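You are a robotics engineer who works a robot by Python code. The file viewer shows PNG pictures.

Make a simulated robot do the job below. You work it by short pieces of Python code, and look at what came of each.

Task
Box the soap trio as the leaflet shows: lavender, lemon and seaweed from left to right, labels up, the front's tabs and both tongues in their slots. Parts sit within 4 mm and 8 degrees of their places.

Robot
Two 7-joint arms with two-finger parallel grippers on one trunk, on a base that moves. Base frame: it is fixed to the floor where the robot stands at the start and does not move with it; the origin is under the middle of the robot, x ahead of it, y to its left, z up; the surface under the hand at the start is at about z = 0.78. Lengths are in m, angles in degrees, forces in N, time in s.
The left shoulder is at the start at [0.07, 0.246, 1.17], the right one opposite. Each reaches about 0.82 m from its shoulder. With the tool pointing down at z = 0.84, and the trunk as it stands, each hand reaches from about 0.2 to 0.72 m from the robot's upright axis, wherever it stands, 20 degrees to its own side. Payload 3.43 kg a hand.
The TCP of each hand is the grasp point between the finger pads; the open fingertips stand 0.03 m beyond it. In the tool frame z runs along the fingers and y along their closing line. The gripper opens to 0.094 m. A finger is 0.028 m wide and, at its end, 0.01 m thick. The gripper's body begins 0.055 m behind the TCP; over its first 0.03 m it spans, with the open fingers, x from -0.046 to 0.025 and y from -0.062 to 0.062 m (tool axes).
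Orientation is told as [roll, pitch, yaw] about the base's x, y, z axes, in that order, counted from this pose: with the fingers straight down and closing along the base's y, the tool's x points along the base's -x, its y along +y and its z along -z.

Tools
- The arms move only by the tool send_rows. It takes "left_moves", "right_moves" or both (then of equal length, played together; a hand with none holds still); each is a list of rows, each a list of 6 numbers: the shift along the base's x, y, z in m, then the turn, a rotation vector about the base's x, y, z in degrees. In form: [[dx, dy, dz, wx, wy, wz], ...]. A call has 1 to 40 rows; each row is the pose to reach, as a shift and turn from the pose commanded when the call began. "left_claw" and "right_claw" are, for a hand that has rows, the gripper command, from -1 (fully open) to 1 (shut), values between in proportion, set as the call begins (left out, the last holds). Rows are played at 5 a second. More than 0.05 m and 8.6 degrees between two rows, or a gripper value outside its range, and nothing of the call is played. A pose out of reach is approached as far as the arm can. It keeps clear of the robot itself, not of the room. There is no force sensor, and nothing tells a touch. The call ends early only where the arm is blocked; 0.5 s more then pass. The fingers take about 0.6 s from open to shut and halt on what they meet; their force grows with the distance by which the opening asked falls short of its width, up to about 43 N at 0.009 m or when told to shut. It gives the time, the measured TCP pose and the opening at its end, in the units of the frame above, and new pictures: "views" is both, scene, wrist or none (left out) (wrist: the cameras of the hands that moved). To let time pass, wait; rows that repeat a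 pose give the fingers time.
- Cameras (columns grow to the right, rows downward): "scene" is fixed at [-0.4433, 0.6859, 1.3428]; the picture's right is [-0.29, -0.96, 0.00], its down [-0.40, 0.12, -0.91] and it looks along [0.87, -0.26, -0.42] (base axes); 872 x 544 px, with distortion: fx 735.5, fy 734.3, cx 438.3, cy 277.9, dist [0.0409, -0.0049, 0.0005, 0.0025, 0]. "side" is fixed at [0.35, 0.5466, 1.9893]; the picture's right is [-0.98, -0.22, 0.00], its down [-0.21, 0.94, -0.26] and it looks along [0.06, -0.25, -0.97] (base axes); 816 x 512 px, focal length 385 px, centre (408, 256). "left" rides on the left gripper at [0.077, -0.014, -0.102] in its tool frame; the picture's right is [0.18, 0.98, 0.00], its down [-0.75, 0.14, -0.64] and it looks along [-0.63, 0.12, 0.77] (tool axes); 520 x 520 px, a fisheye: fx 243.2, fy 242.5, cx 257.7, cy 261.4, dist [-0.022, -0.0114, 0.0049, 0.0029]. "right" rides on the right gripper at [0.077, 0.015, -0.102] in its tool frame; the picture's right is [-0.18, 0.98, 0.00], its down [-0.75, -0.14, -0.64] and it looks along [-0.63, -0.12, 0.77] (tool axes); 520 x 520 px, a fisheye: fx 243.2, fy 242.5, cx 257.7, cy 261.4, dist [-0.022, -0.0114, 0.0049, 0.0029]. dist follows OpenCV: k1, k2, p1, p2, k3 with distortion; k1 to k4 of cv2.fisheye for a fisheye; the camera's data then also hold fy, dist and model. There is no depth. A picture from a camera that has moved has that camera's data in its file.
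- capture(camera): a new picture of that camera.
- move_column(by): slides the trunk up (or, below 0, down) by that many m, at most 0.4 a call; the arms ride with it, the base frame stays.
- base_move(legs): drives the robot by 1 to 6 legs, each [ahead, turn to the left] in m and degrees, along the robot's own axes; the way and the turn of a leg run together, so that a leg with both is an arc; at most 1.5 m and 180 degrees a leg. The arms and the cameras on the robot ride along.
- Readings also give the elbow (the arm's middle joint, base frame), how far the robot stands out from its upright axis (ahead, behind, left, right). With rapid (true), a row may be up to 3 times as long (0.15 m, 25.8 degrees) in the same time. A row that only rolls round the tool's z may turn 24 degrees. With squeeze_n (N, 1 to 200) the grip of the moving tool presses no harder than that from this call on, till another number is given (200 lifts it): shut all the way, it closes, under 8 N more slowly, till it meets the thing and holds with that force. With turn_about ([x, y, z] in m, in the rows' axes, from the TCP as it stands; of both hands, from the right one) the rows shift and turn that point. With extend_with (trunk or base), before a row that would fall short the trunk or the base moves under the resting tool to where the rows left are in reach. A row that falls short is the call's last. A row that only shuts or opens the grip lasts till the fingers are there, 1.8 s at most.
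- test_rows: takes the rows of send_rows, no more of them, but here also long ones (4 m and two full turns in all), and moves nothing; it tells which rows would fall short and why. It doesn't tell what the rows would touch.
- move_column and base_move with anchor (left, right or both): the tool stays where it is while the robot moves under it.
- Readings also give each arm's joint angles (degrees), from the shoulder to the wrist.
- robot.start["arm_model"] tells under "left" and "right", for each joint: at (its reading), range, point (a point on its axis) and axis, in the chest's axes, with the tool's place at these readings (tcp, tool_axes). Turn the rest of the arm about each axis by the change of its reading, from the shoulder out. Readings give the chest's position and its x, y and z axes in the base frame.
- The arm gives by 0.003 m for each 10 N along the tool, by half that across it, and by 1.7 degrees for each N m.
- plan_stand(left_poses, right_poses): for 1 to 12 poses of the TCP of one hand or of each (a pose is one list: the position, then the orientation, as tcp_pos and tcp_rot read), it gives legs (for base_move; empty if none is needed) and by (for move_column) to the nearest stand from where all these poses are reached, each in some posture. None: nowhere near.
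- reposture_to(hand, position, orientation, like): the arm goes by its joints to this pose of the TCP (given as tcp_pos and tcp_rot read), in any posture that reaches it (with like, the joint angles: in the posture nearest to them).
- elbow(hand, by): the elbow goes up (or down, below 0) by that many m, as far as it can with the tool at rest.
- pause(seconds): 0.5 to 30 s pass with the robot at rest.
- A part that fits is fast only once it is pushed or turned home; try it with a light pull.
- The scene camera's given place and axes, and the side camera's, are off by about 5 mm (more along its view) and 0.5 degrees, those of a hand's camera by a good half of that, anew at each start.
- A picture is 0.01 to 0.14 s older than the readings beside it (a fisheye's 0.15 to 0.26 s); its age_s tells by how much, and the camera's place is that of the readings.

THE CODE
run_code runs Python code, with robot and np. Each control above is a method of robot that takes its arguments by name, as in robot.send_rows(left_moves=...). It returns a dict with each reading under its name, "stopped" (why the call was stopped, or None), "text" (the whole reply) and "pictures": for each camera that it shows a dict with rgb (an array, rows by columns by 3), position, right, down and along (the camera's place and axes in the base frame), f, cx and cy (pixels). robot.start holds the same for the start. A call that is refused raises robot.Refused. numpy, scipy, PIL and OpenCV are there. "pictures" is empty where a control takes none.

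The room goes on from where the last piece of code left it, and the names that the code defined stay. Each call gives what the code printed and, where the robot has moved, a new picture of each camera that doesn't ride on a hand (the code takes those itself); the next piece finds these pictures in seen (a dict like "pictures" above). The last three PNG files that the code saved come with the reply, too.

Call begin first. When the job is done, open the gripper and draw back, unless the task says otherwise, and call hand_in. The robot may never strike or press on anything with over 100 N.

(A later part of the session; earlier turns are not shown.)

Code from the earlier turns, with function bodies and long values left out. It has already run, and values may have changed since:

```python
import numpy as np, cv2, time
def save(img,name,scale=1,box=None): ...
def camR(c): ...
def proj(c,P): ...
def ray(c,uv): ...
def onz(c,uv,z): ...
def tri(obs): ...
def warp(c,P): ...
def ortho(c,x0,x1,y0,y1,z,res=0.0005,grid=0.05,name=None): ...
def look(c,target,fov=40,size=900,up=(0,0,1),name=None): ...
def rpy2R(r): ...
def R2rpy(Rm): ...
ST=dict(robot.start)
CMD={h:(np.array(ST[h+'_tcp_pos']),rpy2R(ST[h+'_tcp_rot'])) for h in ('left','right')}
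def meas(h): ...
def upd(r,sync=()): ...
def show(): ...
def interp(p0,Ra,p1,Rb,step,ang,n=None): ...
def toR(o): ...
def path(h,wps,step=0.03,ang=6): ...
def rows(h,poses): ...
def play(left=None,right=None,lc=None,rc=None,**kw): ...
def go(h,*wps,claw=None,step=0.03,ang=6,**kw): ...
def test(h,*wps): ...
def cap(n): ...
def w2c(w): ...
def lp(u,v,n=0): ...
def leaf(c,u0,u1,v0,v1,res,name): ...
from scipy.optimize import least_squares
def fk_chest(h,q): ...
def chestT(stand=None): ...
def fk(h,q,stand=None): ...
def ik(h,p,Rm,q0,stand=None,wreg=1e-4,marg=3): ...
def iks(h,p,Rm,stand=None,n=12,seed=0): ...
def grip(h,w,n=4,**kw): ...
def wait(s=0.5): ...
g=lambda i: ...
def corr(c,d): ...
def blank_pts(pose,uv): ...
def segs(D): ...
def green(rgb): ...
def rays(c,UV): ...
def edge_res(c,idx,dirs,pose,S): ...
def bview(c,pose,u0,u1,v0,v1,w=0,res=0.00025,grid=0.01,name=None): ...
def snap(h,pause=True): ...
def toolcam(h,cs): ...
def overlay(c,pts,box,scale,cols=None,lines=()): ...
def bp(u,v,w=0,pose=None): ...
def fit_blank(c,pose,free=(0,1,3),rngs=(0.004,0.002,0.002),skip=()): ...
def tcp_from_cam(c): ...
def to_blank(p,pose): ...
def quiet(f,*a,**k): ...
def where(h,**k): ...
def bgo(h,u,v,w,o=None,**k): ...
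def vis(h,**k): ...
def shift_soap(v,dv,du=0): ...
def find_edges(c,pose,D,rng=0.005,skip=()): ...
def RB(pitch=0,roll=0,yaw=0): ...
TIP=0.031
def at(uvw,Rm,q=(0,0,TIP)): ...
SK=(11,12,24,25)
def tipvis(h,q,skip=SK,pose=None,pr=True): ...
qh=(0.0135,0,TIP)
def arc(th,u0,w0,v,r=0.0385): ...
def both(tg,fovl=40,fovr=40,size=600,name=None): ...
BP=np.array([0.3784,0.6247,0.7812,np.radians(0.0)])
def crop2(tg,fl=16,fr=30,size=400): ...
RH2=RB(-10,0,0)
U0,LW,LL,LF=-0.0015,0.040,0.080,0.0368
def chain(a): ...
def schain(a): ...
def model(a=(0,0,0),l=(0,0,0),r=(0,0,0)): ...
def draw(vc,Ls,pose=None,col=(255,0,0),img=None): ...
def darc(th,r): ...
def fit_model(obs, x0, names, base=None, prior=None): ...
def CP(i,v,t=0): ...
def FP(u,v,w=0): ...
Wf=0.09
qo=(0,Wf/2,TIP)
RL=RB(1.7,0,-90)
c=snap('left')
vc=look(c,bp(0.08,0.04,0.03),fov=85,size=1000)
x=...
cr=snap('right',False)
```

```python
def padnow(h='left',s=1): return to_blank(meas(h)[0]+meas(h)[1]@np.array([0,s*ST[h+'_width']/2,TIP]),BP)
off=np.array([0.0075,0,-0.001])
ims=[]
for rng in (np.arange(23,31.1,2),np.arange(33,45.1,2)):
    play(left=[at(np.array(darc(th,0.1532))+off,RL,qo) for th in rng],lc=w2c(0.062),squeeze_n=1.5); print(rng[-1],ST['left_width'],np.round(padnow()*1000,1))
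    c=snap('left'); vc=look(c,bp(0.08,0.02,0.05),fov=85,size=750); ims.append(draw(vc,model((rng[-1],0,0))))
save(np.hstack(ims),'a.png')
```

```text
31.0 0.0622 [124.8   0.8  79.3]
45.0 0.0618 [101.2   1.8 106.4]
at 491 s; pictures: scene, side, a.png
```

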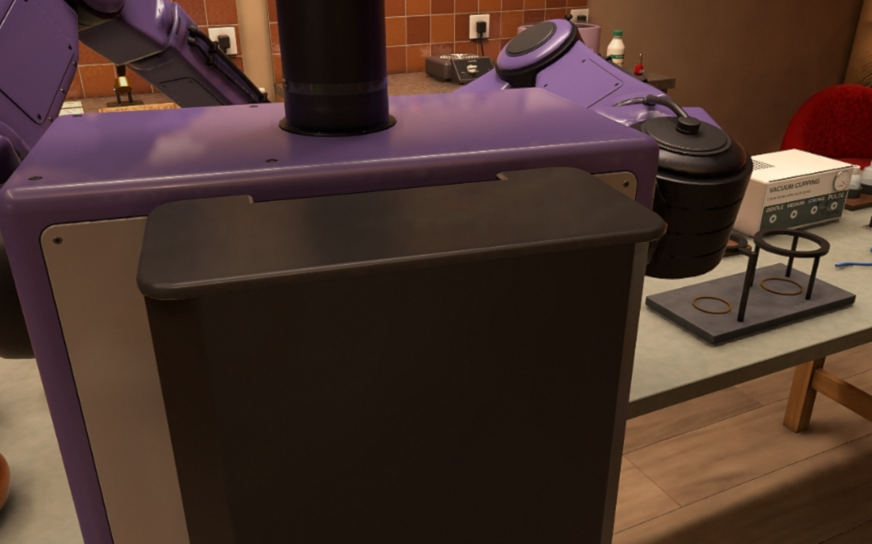

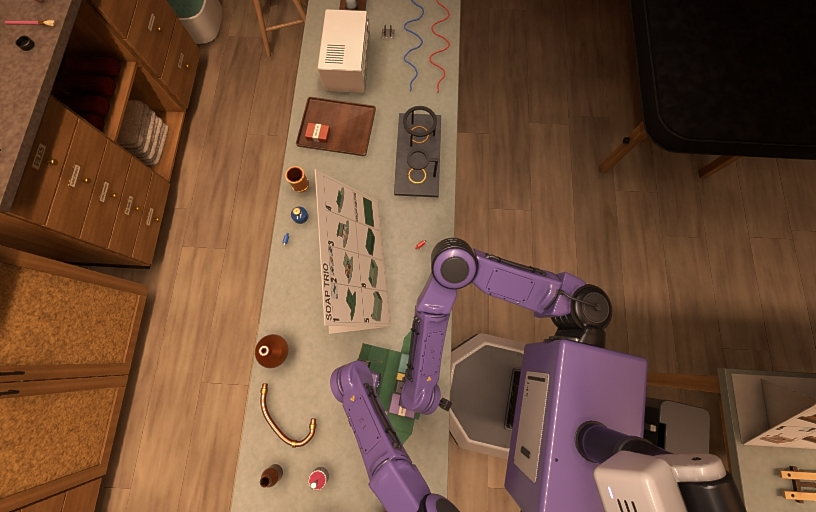

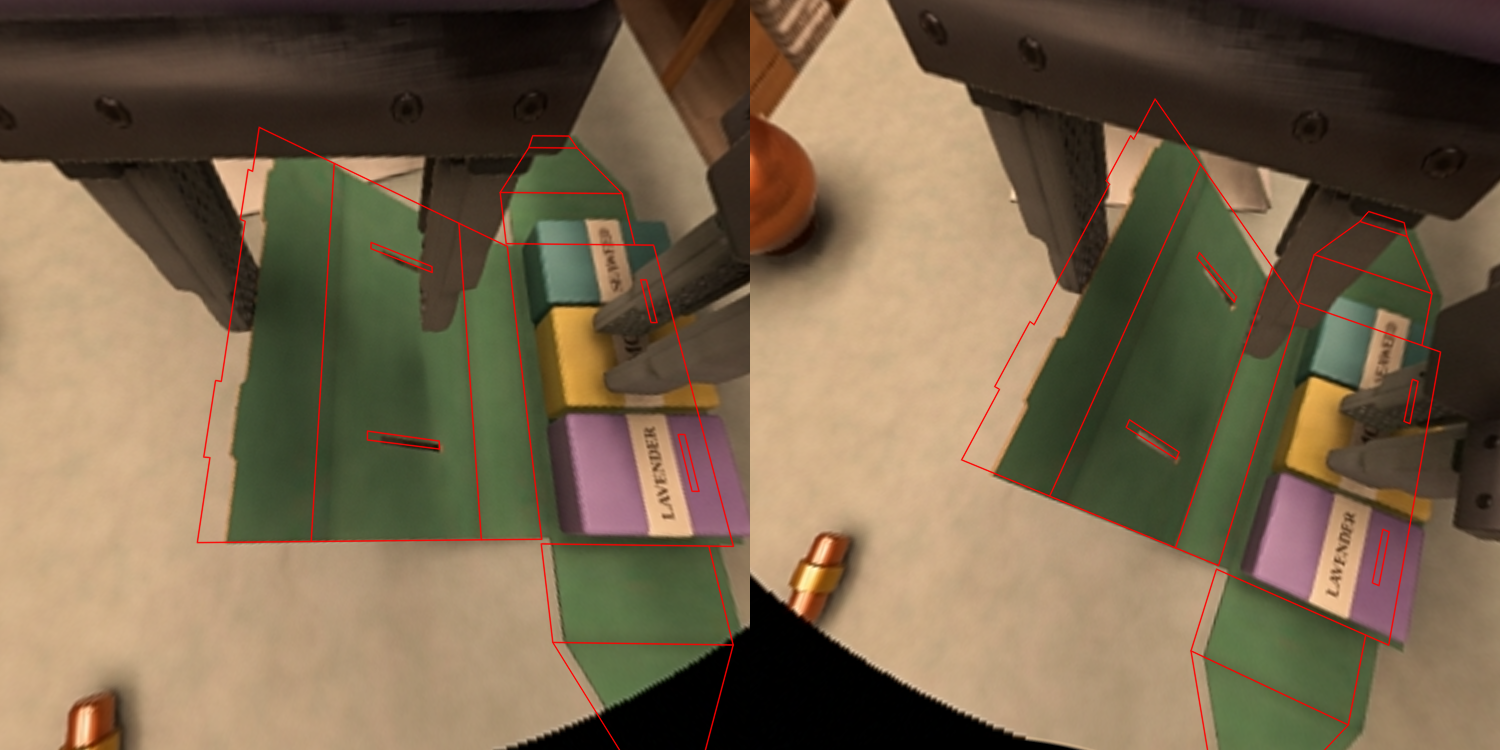

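```python
vc=look(c,bp(0.06,0.01,0.05),fov=70,size=1100); save(vc['rgb'],'a.png')
cr=snap('right',False); pz=fit_blank(cr,BP-[0.003,0,0,0],free=(0,1,2,3),rngs=(0.004,0.002,0.002),skip=SK+(1,8,9,10,13,14,21,22,23,26,27))
save(np.vstack([bview(cr,pz,-0.1,0.02,-0.13,0.13,w=0.0,res=0.00025),bview(cr,pz,-0.1,0.02,-0.13,0.13,w=0.0265,res=0.00025)]),'b.png')
```

```text
blank fit n 88 rms 0.23 [0.3709 0.6258 0.7804] 0.13
at 491 s; pictures: a.png, b.png
```

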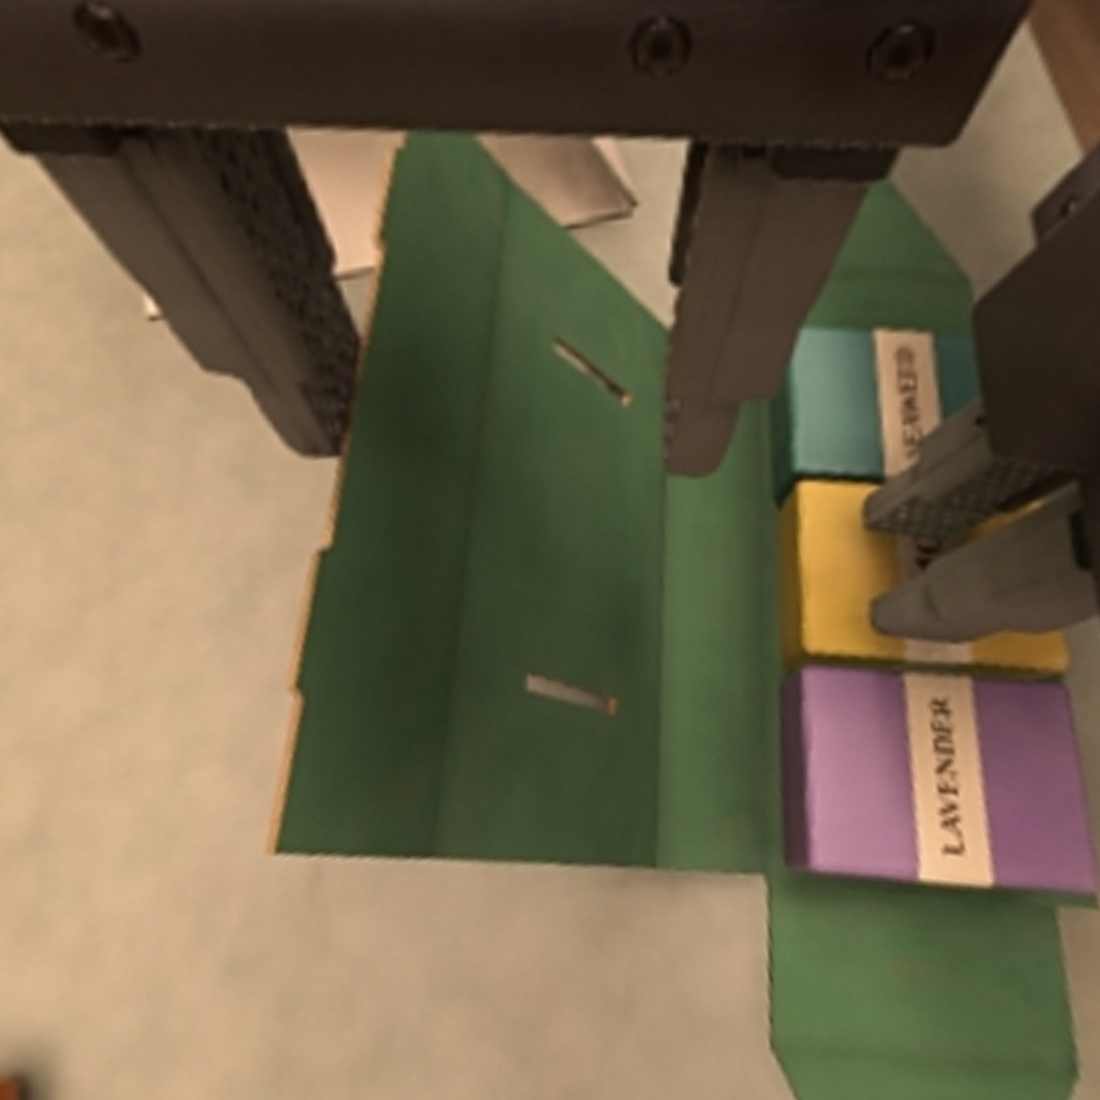

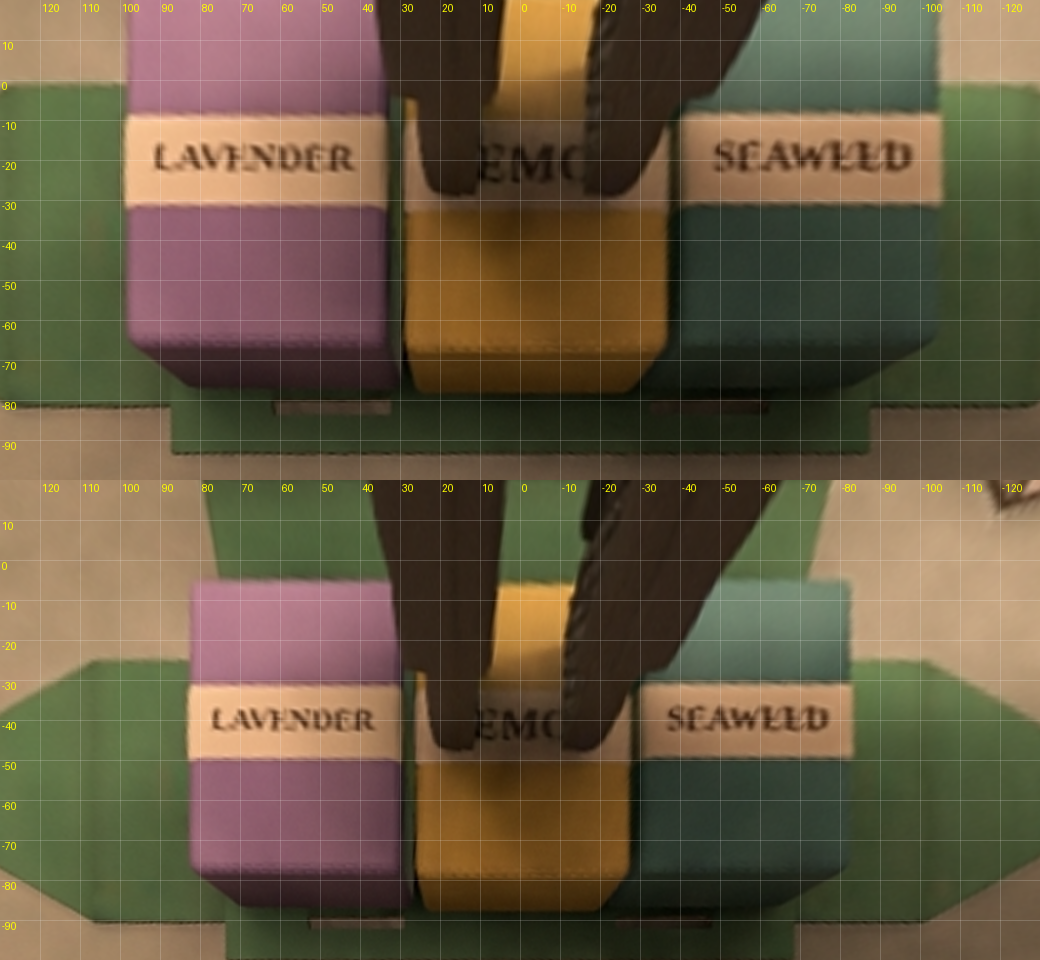

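```python
BP=np.array([0.3712,0.6255,0.7812,np.radians(0.1)])
x=fit_model([(vc,(277,853),CP(3,.0854)),(vc,(436,858),CP(2,.0854)),(vc,(657,866),CP(1,.0854)),(vc,(768,875),FP(-.001,.0854)),(vc,(510,182),CP(2,-.0854)),(vc,(527,682),CP(1,.046,.0585)),(vc,(611,706),CP(1,.046,.0235)),(vc,(556,343),CP(1,-.046,.0585)),(vc,(627,399),CP(1,-.046,.0235)),(vc,(774,1048),FP(-.001,.1285)),(vc,(384,240),CP(2,-.034,.0387)),(vc,(322,550),CP(2,.034,.0387)),(vc,(297,688),CP(2,.060,.0387))],[20,25,-5,0,0,0,0],['a0','a1','a2','dx','dy','dz','da'])
print(chain(x[:3])*1000, padnow()*1000)
save(draw(vc,model(x[:3]),BP+[x[3]/1000,x[4]/1000,x[5]/1000,np.radians(x[6])]),'a.png')
```

```text
{'a0': np.float64(28.3), 'a1': np.float64(22.1), 'a2': np.float64(5.0), 'dx': np.float64(-0.7), 'dy': np.float64(-0.2), 'dz': np.float64(-1.8), 'da': np.float64(-0.1)} res [ 1.  -0.5 -1.1  0.6  0.   2.5  1.3  0.7  3.3 -2.5 -2.2 -3.1  1.6 -1.1
 -2.6 -0.4 -0.5  1.  -1.   0.6 -3.7  3.1  2.4 -3.7  0.8  2.7]
[[ -1.5          0.        ]
 [ 33.71198784  18.97672027]
 [ 84.72194656  80.60450712]
 [105.60545556 110.90498652]] [108.4792028    0.77416163 106.50194895]
at 491 s; pictures: a.png
```

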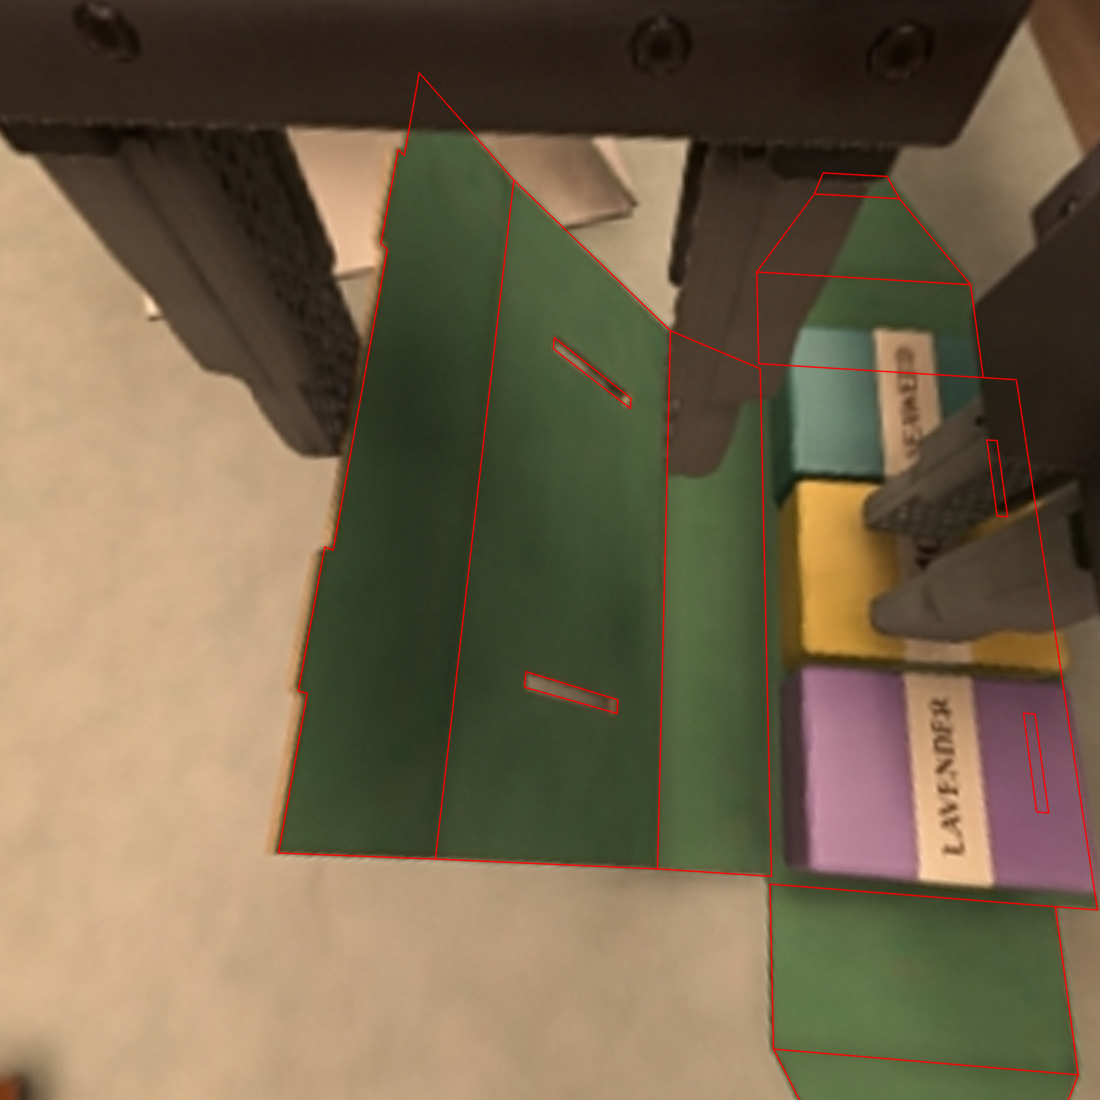

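```python
qo=(0,0.031,TIP)
def cmdpt(h,q): return to_blank(CMD[h][0]+CMD[h][1]@np.array(q),BP)
p0=cmdpt('left',qo); off=p0-padnow(); print(p0*1000,off*1000)
off=np.array([-0.003,-0.001,0.0])
r0=np.hypot(p0[0]-off[0]-U0,p0[2]); th0=np.degrees(np.arctan2(p0[2],p0[0]-off[0]-U0)); print(r0,th0)
ps=[at(np.array(darc(th0+(54-th0)*t,r0-0.002*t))+off,RB(1.7+(20-1.7)*t,0,-90),qo) for t in np.arange(1,11)/10]
dn=np.array([-np.sin(np.radians(20)),0,-np.cos(np.radians(20))]); e=np.array(darc(54,r0-0.002))+off
ps2=[at(e+dn*d,RB(20,0,-90),qo) for d in (0.003,0.006,0.009,0.012)]
print(robot.test_rows(left_moves=rows('left',ps+ps2))['text'])
play(left=ps); c=snap('left'); va=look(c,bp(*padnow()),fov=70,size=750)
play(left=ps2); c=snap('left'); vc=look(c,bp(*padnow()),fov=70,size=750); print(padnow()*1000); show()
save(np.hstack([va['rgb'],vc['rgb']]),'a.png')
```

```text
[107.53336079  -0.98768253 107.74408629] [-0.94584201 -1.76184415  1.24213735]
0.1554357168127172 43.88193200105877
every row is in reach
[8.03341579e+01 9.05030482e-02 1.11301167e+02]
left [0.4331 0.6258 0.9322] [-20.0, -0.1, -90.0] w 0.0618 j [118.7, -7.3, 33.1, 70.4, 7.5, -84.6, -29.7] elb [0.2747, 0.8115, 1.2806] err mm [-1.2  1.2 -1.6]
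right [0.331  0.6267 0.8426] [0.0, -9.7, 0.1] w 0.0202 j [101.8, 10.6, 57.4, 110.1, 60.9, 69.5, -97.8] elb [0.2984, 0.3396, 1.2106] err mm [-0.3  2.   5.5]
t 496.9 base [-0.0609, 0.6181, -0.1] chest [-0.0586, 0.6185, 1.1631] stopped None
at 497 s; pictures: scene, side, a.png
```

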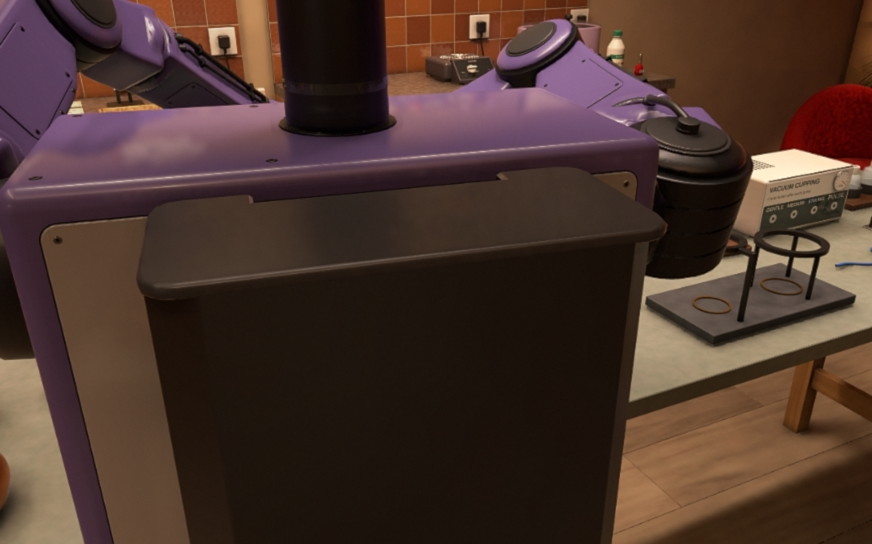

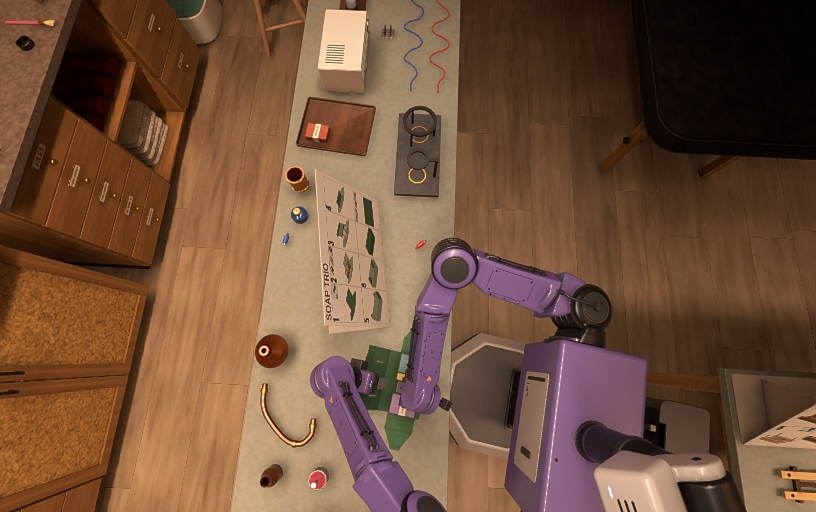

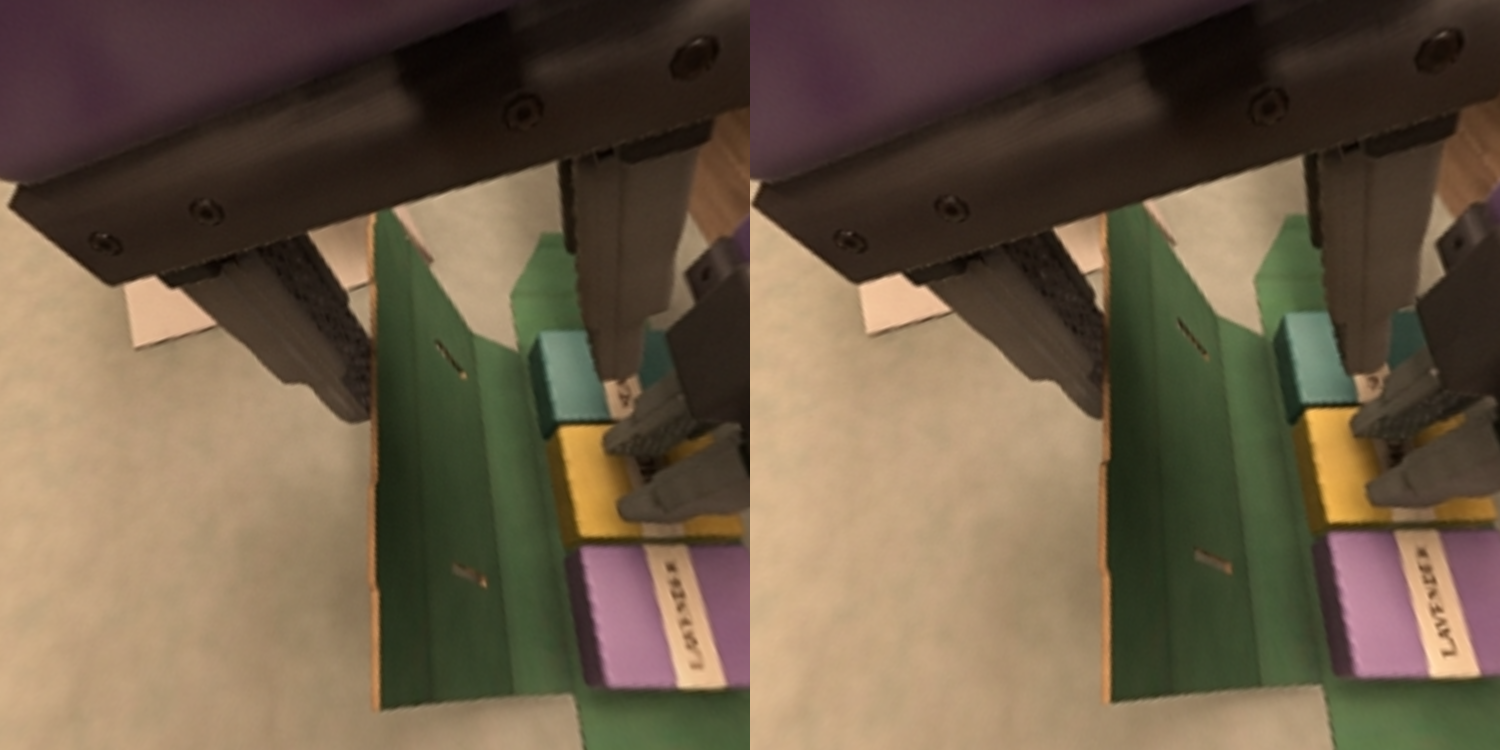

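```python
x=fit_model([(vc,(362,702),CP(3,.0854)),(vc,(430,694),CP(2,.0854)),(vc,(511,688),CP(1,.0854)),(vc,(573,685),FP(-.001,.0854)),(vc,(469,316),CP(1,-.0854)),(vc,(512,337),FP(-.001,-.0854)),(vc,(359,460),CP(2,.034,.0387)),(vc,(359,570),CP(2,.060,.0387)),(vc,(429,319),CP(1,-.046,.0585)),(vc,(447,555),CP(1,.046,.0585))],[30,25,5,0,0,0,0],['a0','a1','a2','dx','dy','dz','da'])
C=chain(x[:3]); print(C*1000,padnow()*1000)
d=(C[3]-C[2])/LF; ov=(C[3]+[x[3]/1000,x[5]/1000]-padnow()[[0,2]])@d; print('overlap',ov*1000)
more=np.clip(0.018-ov,0,0.01)
go('left',(CMD['left'][0]+CMD['left'][1][:,2]*more,None),step=0.003)
play(left=[CMD['left']]*12,lc=1.0,squeeze_n=6); print(ST['left_width'])
c=snap('left'); vc=look(c,meas('left')[0]+meas('left')[1][:,2]*0.03,fov=80,size=1000); save(vc['rgb'],'a.png'); show()
```

```text
{'a0': np.float64(38.0), 'a1': np.float64(24.5), 'a2': np.float64(0.7), 'dx': np.float64(0.5), 'dy': np.float64(0.1), 'dz': np.float64(-1.6), 'da': np.float64(-0.1)} res [ 0.8  0.2 -0.4  1.5  0.3 -0.4 -0.2  0.1 -2.2 -1.6  2.6  2.1 -0.3  0.1
 -0.5  0.2  0.2  0.3  0.2 -3.1]
[[ -1.5          0.        ]
 [ 30.01027319  24.63945379]
 [ 66.91481552  95.61870961]
 [ 83.48711605 128.47595927]] [8.03341579e+01 9.05030482e-02 1.11301167e+02]
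overlap 15.587563787013888
0.001
left [0.4332 0.6246 0.9304] [-19.7, 0.1, -89.9] w 0.001 j [118.9, -7.5, 33.0, 70.9, 7.1, -83.7, -29.8] elb [0.2733, 0.8109, 1.2789] err mm [-0.2 -0.  -1.1]
right [0.331  0.6267 0.8426] [0.0, -9.7, 0.1] w 0.0202 j [101.8, 10.6, 57.4, 110.1, 60.9, 69.5, -97.8] elb [0.2984, 0.3396, 1.2106] err mm [-0.3  2.   5.5]
t 504.5 base [-0.0609, 0.6181, -0.1] chest [-0.0586, 0.6185, 1.1631] stopped None
at 505 s; pictures: scene, side, a.png
```

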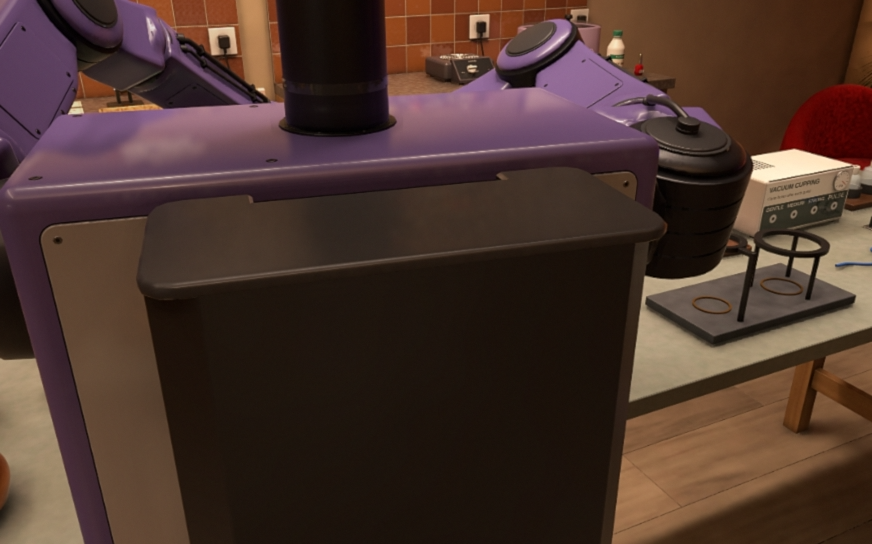

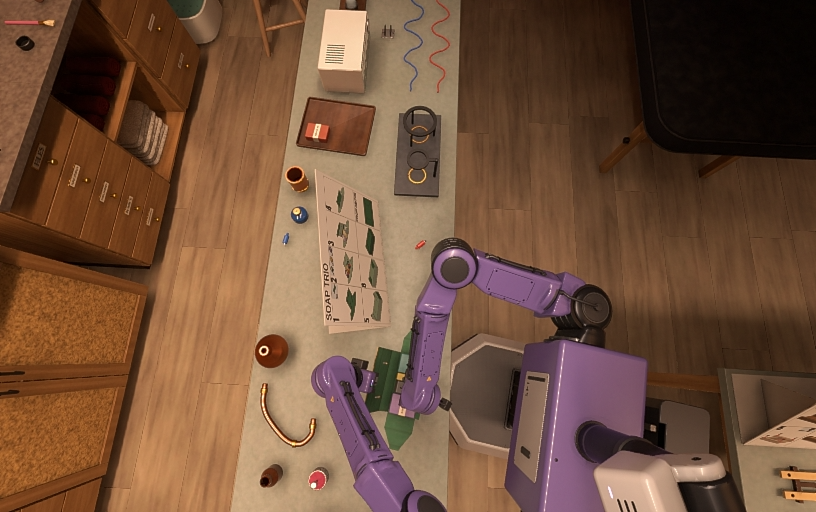

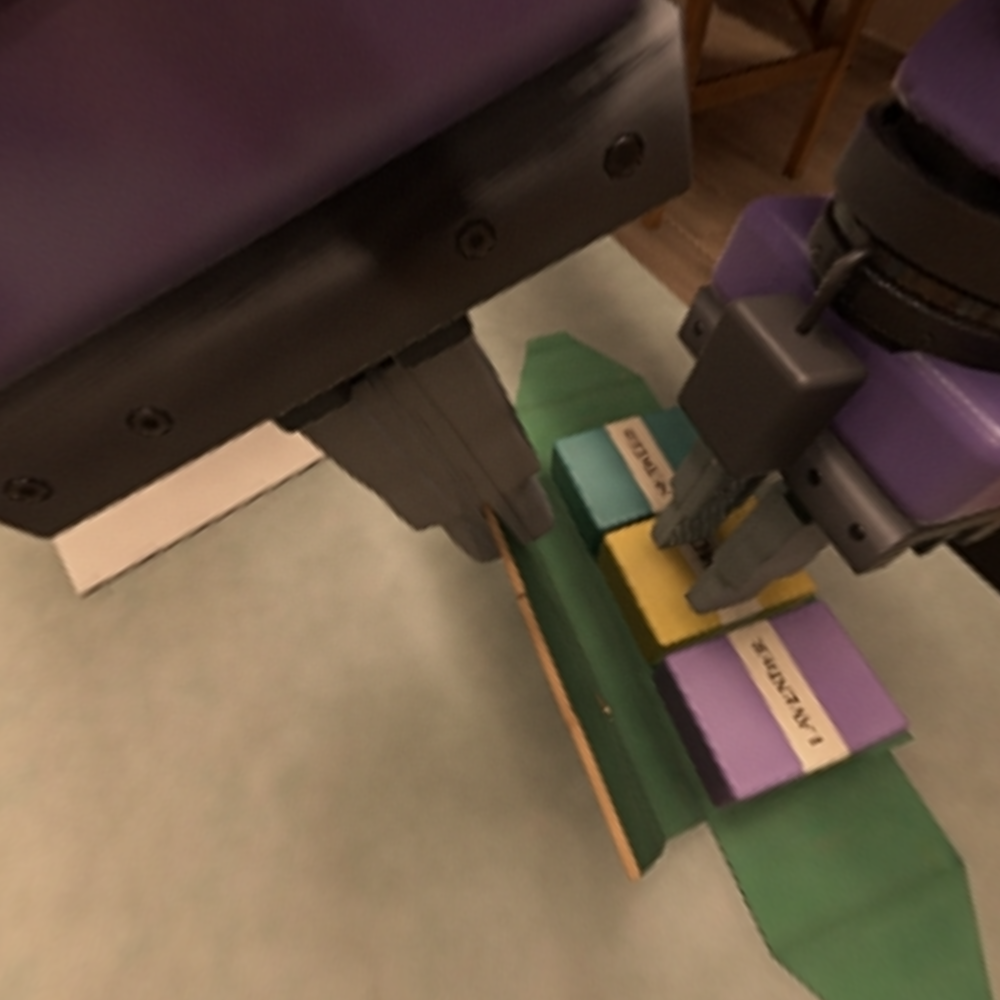

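```python
def in_tool(c,vc,uv,axis=1,val=0):
    p,Rm=tcp_from_cam(c); o=Rm.T@(vc['position']-p); d=Rm.T@ray(vc,uv); return o+d*(val-o[axis])/d[axis]
for uv in [(487,510),(636,877),(520,595)]: print(np.round(in_tool(c,vc,uv,0,{487:0.0135,636:0.0854,520:0.034}[uv[0]])*1000,1))
grip('left',0,n=3,squeeze_n=25); print(ST['left_width'])
go('right',at((-0.048,0,0.045),RH2,qh),step=0.005)
RS=RB(0,25,10); qs=(0,-0.006,TIP)
w=[at((-0.05,-0.06,0.06),RB(-10,10,5),qh),at((-0.041,-0.110,0.04),RS,qs),at((-0.041,-0.110,0.006),RS,qs)]
t=test('right',*w); print(t)
if 'every' in t:
    go('right',*w[:2],claw=1); go('right',w[2],step=0.01)
    for w in (0.002,0.0,-0.002,-0.0035):
        go('right',at((-0.041,-0.110,w),RS,qs),step=0.001); wait(0.5); print(w,np.round(to_blank(meas('right')[0]+meas('right')[1]@np.array(qs),BP)*1000,1),ST['right_tcp_rot'])
    cr=snap('right'); vr=look(cr,bp(0.0,-0.04,0.04),fov=90,size=1000); save(draw(vr,model((45,35,-10))),'a.png')
```

```text
[13.5  0.5  9.4]
[ 85.4  -4.  -16. ]
[34.   1.1 12.1]
0.0008
every row is in reach
0.002 [ -40.2 -109.3    3.2] [24.4, -4.1, 9.1]
0.0 [ -39.3 -109.5    2.2] [24.5, -4.1, 9.2]
-0.002 [ -40.  -110.2    0.3] [24.5, -4.1, 9.0]
-0.0035 [ -40.  -110.1   -0. ] [24.6, -4.1, 9.0]
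at 515 s; pictures: scene, side, a.png
```

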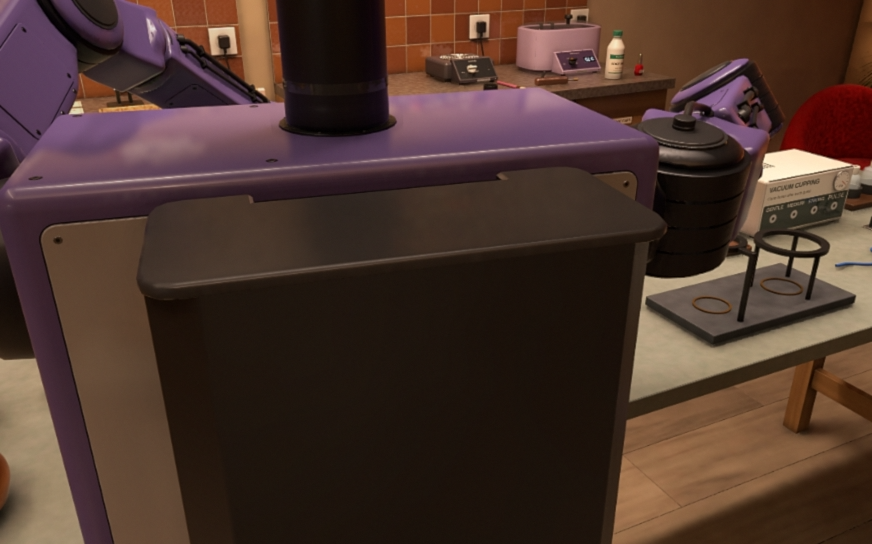

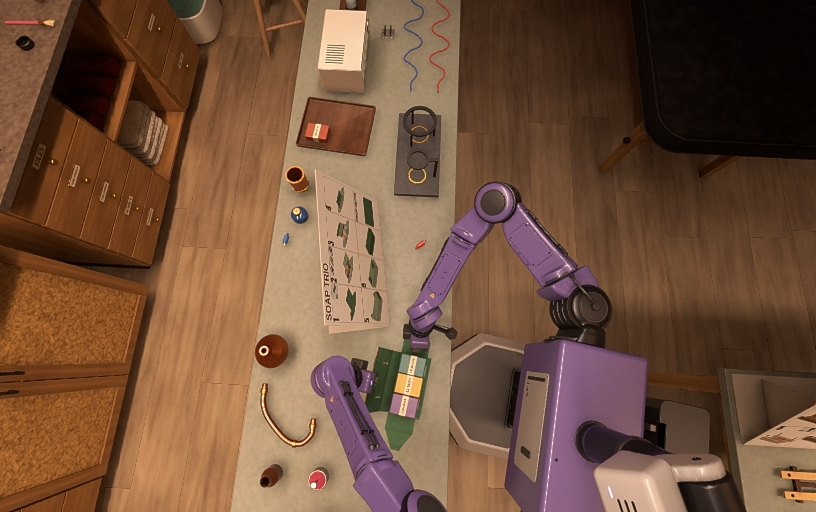

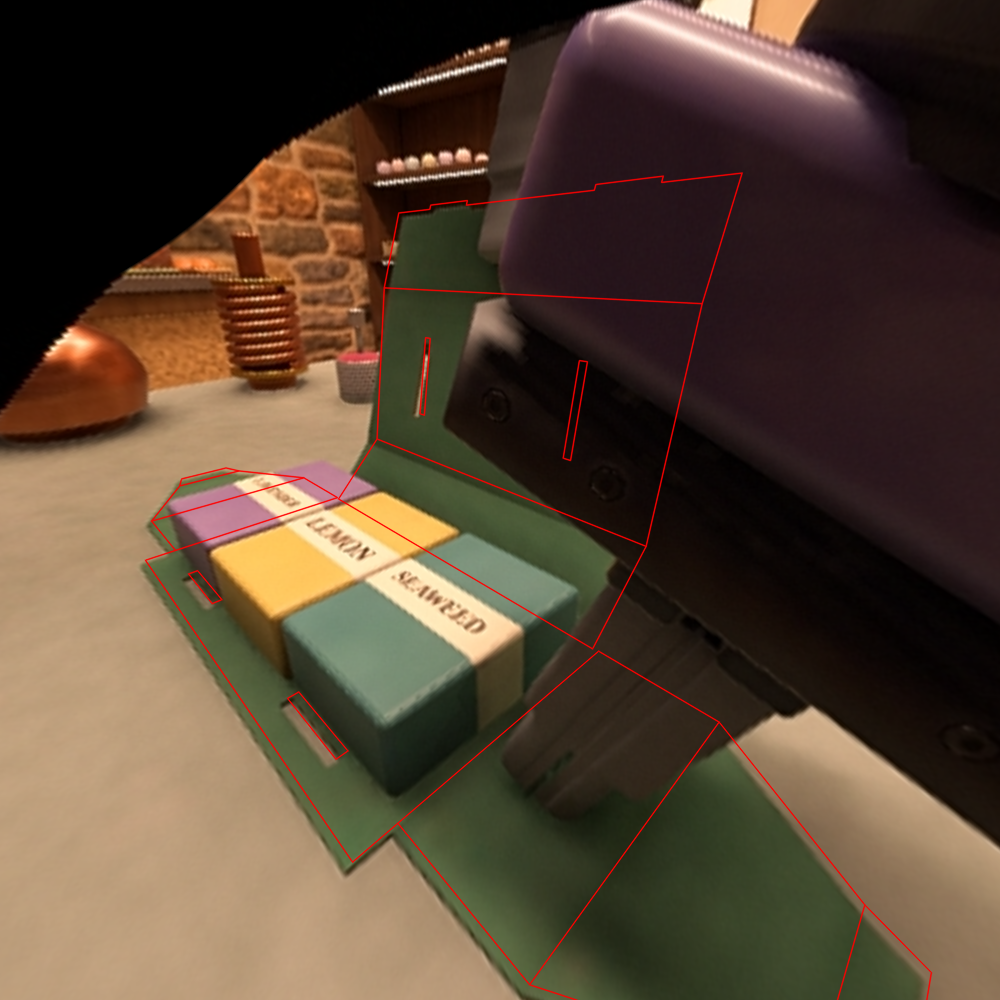

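```python
CH=(1,8,9,10,13,14,21,22,23,26,27)
pz=fit_blank(cr,BP-[0.002,0,0,0],free=(0,1,2,3),rngs=(0.004,0.002,0.002),skip=SK+CH)
pr,Rr=tcp_from_cam(cr); print('cam-vs-read',(pr-cr['tcp'][0])*1000)
cl=snap('left',False); vl=look(cl,bp(0.0,0.05,0.03),fov=80,size=1000)
save(draw(vl,model((45,35,-10)),pz),'b.png')
def chain_ik(P):
    d=np.array(P)-[U0,0]; r=np.linalg.norm(d); ca=np.clip((r*r-LW**2-LL**2)/(2*LW*LL),-1,1); a1=np.arccos(ca)
    a0=np.arctan2(d[1],d[0])-np.arctan2(LL*np.sin(a1),LW+LL*np.cos(a1)); return np.degrees(a0),np.degrees(a1),r
for zz in (0.044,0.046,0.048):
    H=to_blank(meas('left')[0]+meas('left')[1]@np.array([0,0,zz]),pz); print(zz,H*1000,chain_ik(H[[0,2]]))
x=fit_model([(vr,(398,215),CP(3,.0854)),(vr,(385,289),CP(2,.0854)),(vr,(374,444),CP(1,.0854)),(vr,(427,342),CP(1,.046,.0585)),(vr,(417,415),CP(1,.046,.0215)),(vr,(347,872),FP(-.0936,-.0875)),(vr,(394,833),FP(-.0818,-.0875)),(vr,(525,985),FP(-.0818,-.1285)),(vr,(143,565),FP(-.0936,.0875))],[45,35,-10,0,0,0,0],['a0','a1','a2','dx','dy','dz','da'])
```

```text
blank fit n 70 rms 0.22 [0.3685 0.6254 0.7798] 0.32
cam-vs-read [0.07278173 1.85481121 0.16990107]
0.044 [ 51.04188309  -2.00138203 110.34419733] (np.float64(64.53791323119363), np.float64(0.0), np.float64(0.12221493920204976))
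0.046 [ 50.36112918  -1.99872456 108.46362108] (np.float64(64.44552789020015), np.float64(0.0), np.float64(0.12022451421186761))
0.048 [ 49.68037527  -1.99606709 106.58304483] (np.float64(50.389865920599085), np.float64(20.888261737164374), np.float64(0.11823441232007749))
{'a0': np.float64(47.4), 'a1': np.float64(29.9), 'a2': np.float64(-5.7), 'dx': np.float64(-1.1), 'dy': np.float64(1.0), 'dz': np.float64(-2.3), 'da': np.float64(0.2)} res [-0.6  1.2 -0.3  2.2 -2.2 -2.9 -0.4 -1.1  1.3  1.7  2.1 -3.6  0.2 -3.8
 -0.7  5.1 -0.6 -0.1]
at 515 s; pictures: b.png
```

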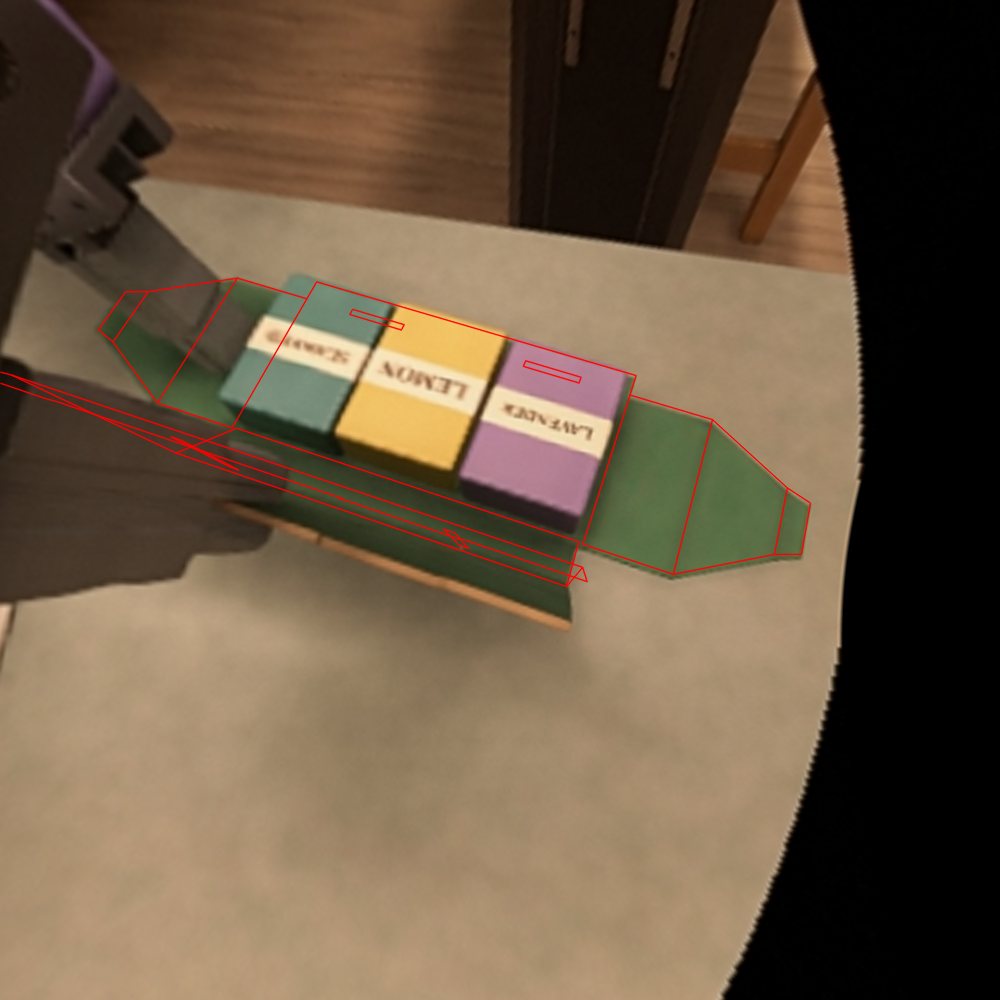

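```python
BP=np.array([0.3695,0.6255,0.7805,np.radians(0.25)])
def cpose(a,zh,v=-0.001):
    H=chain(a)[2]; return at((H[0],v,H[1]),RB(90-sum(a),0,-90),(0,0,zh))
ZH=0.0495
Hc=cmdpt('left',(0,0,ZH)); a_now=chain_ik(Hc[[0,2]]); print(Hc*1000,a_now)
def cpath(a,b,zh=None,dang=3.0):
    a=np.array(a,float); b=np.array(b,float); n=int(np.ceil(max(abs((b-a).sum()),np.abs(b-a).max())/dang))
    return [cpose(a+(b-a)*t,zh or ZH) for t in np.arange(1,n+1)/n]
A0=(a_now[0],a_now[1],70-a_now[0]-a_now[1]); A1=(25,34,50); A2=(14,33,120)
p1=cpath(A0,A1); p2=cpath(A1,A2)
print(len(p1),len(p2),robot.test_rows(left_moves=rows('left',(p1+p2)[::2]))['text'])
play(left=p1); show()
def views(tg,ms=None,fl=85,fr=85,size=750,name='a.png',pose=None):
    global vl,vr,cl,cr
    cl=snap('left'); cr=snap('right',False); vl=look(cl,tg,fov=fl,size=size); vr=look(cr,tg,fov=fr,size=size)
    im=np.hstack([draw(v,ms,pose) if ms is not None else v['rgb'] for v in (vl,vr)]); save(im,name); return im
_=views(bp(0.03,0,0.04),model(A1))
```

```text
[ 46.99727471  -1.12600935 104.50715345] (np.float64(41.93950189296641), np.float64(34.51069636415138), np.float64(0.11521167812222285))
19 24 every row is in reach
left [0.4293 0.6243 0.9122] [18.9, -0.2, -89.9] w 0.0008 j [132.0, -5.6, 36.4, 103.5, -58.7, -39.0, 6.3] elb [0.242, 0.8162, 1.3352] err mm [-0.  -0.5 -0.6]
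right [0.3304 0.5076 0.8118] [24.5, -4.1, 9.2] w 0.0002 j [95.7, 48.7, 51.6, 118.7, 78.0, 41.0, -137.3] elb [0.2178, 0.1693, 1.1652] err mm [ 1.  -0.1  3.5]
t 520.1 base [-0.0608, 0.6181, -0.1] chest [-0.0597, 0.6175, 1.163] stopped None
at 521 s; pictures: scene, side, a.png
```

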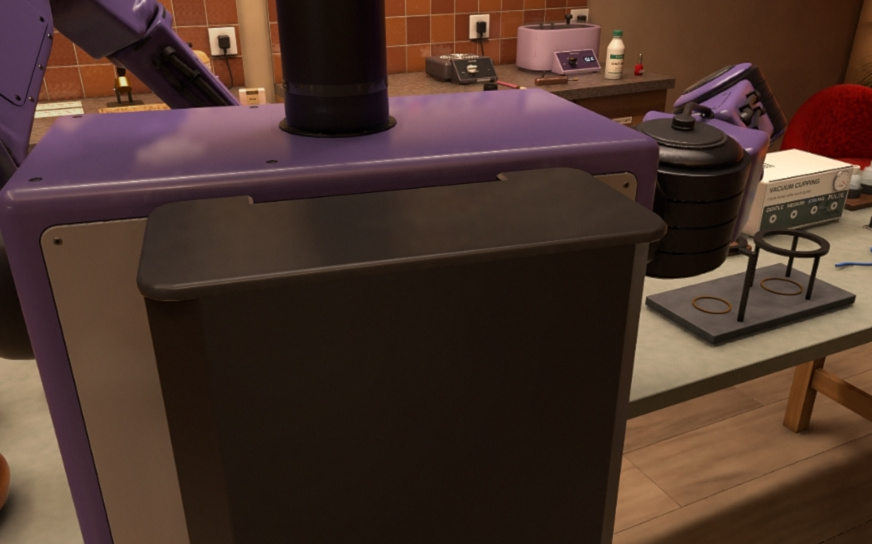

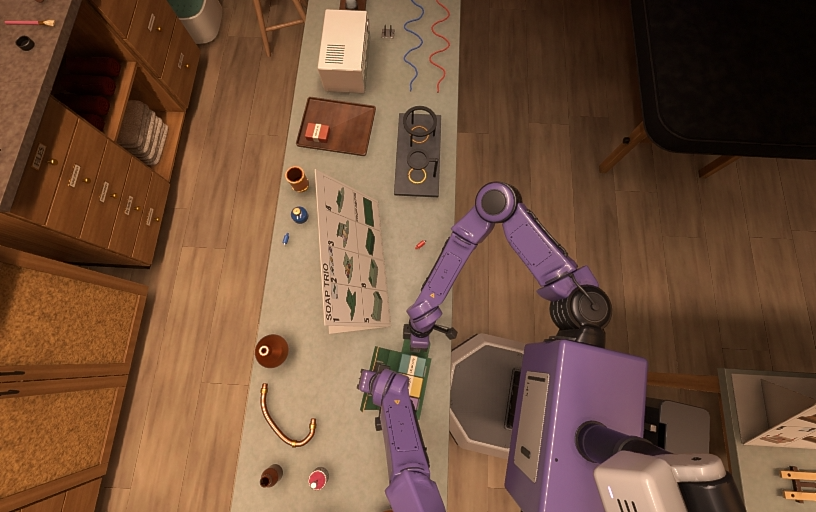

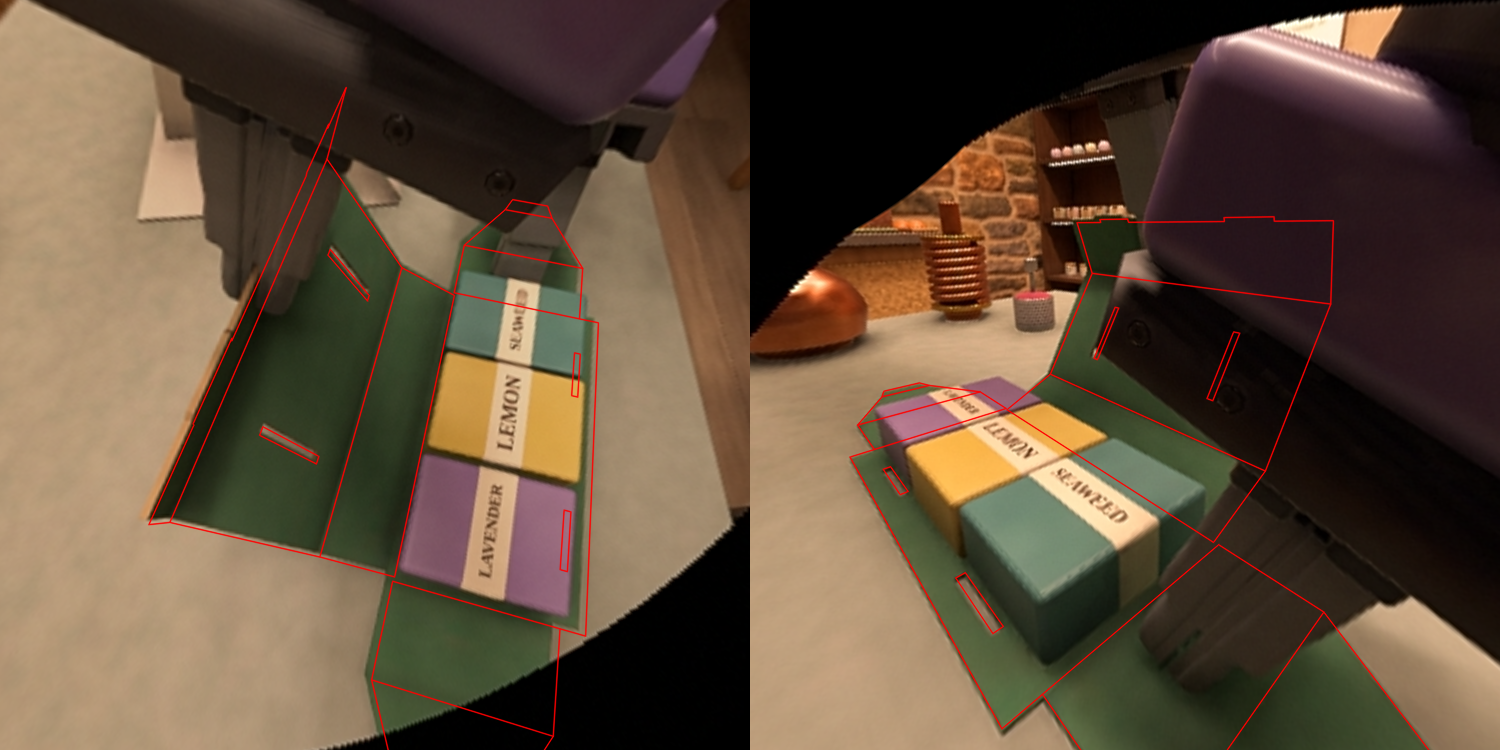

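```python
play(left=p2[:14]); show(); Am=np.array(A1)+(np.array(A2)-np.array(A1))*14/24
i0=views(bp(0.03,0,0.04),model(Am))
play(left=p2[14:]); show()
i1=views(bp(0.03,0,0.04),model(A2)); save(np.vstack([i0,i1]),'a.png')
```

```text
left [0.4163 0.625  0.8868] [53.5, 0.0, -89.9] w 0.0008 j [121.2, -10.3, 37.8, 115.7, -114.8, -73.9, 79.1] elb [0.2643, 0.7939, 1.2917] err mm [0.6 0.3 0.6]
right [0.3304 0.5076 0.8118] [24.6, -4.1, 9.3] w 0.0001 j [95.5, 48.7, 51.6, 118.6, 78.0, 40.9, -137.3] elb [0.2176, 0.1684, 1.1638] err mm [ 1.  -0.1  3.5]
t 524.1 base [-0.0608, 0.6181, -0.1] chest [-0.0583, 0.6181, 1.1638] stopped None
left [0.4138 0.6257 0.8592] [77.4, 0.0, -90.0] w 0.0008 j [97.8, -9.5, 35.1, 107.7, -120.9, -117.6, 100.1] elb [0.2938, 0.797, 1.1775] err mm [ 0.7  1.  -0.6]
right [0.3303 0.5076 0.8118] [24.6, -4.1, 9.3] w 0.0001 j [95.4, 48.5, 51.5, 118.4, 77.9, 40.7, -137.2] elb [0.2192, 0.169, 1.1704] err mm [ 0.9 -0.1  3.5]
t 527.1 base [-0.0608, 0.6181, -0.1] chest [-0.0584, 0.6177, 1.1658] stopped None
at 528 s; pictures: scene, side, a.png
```

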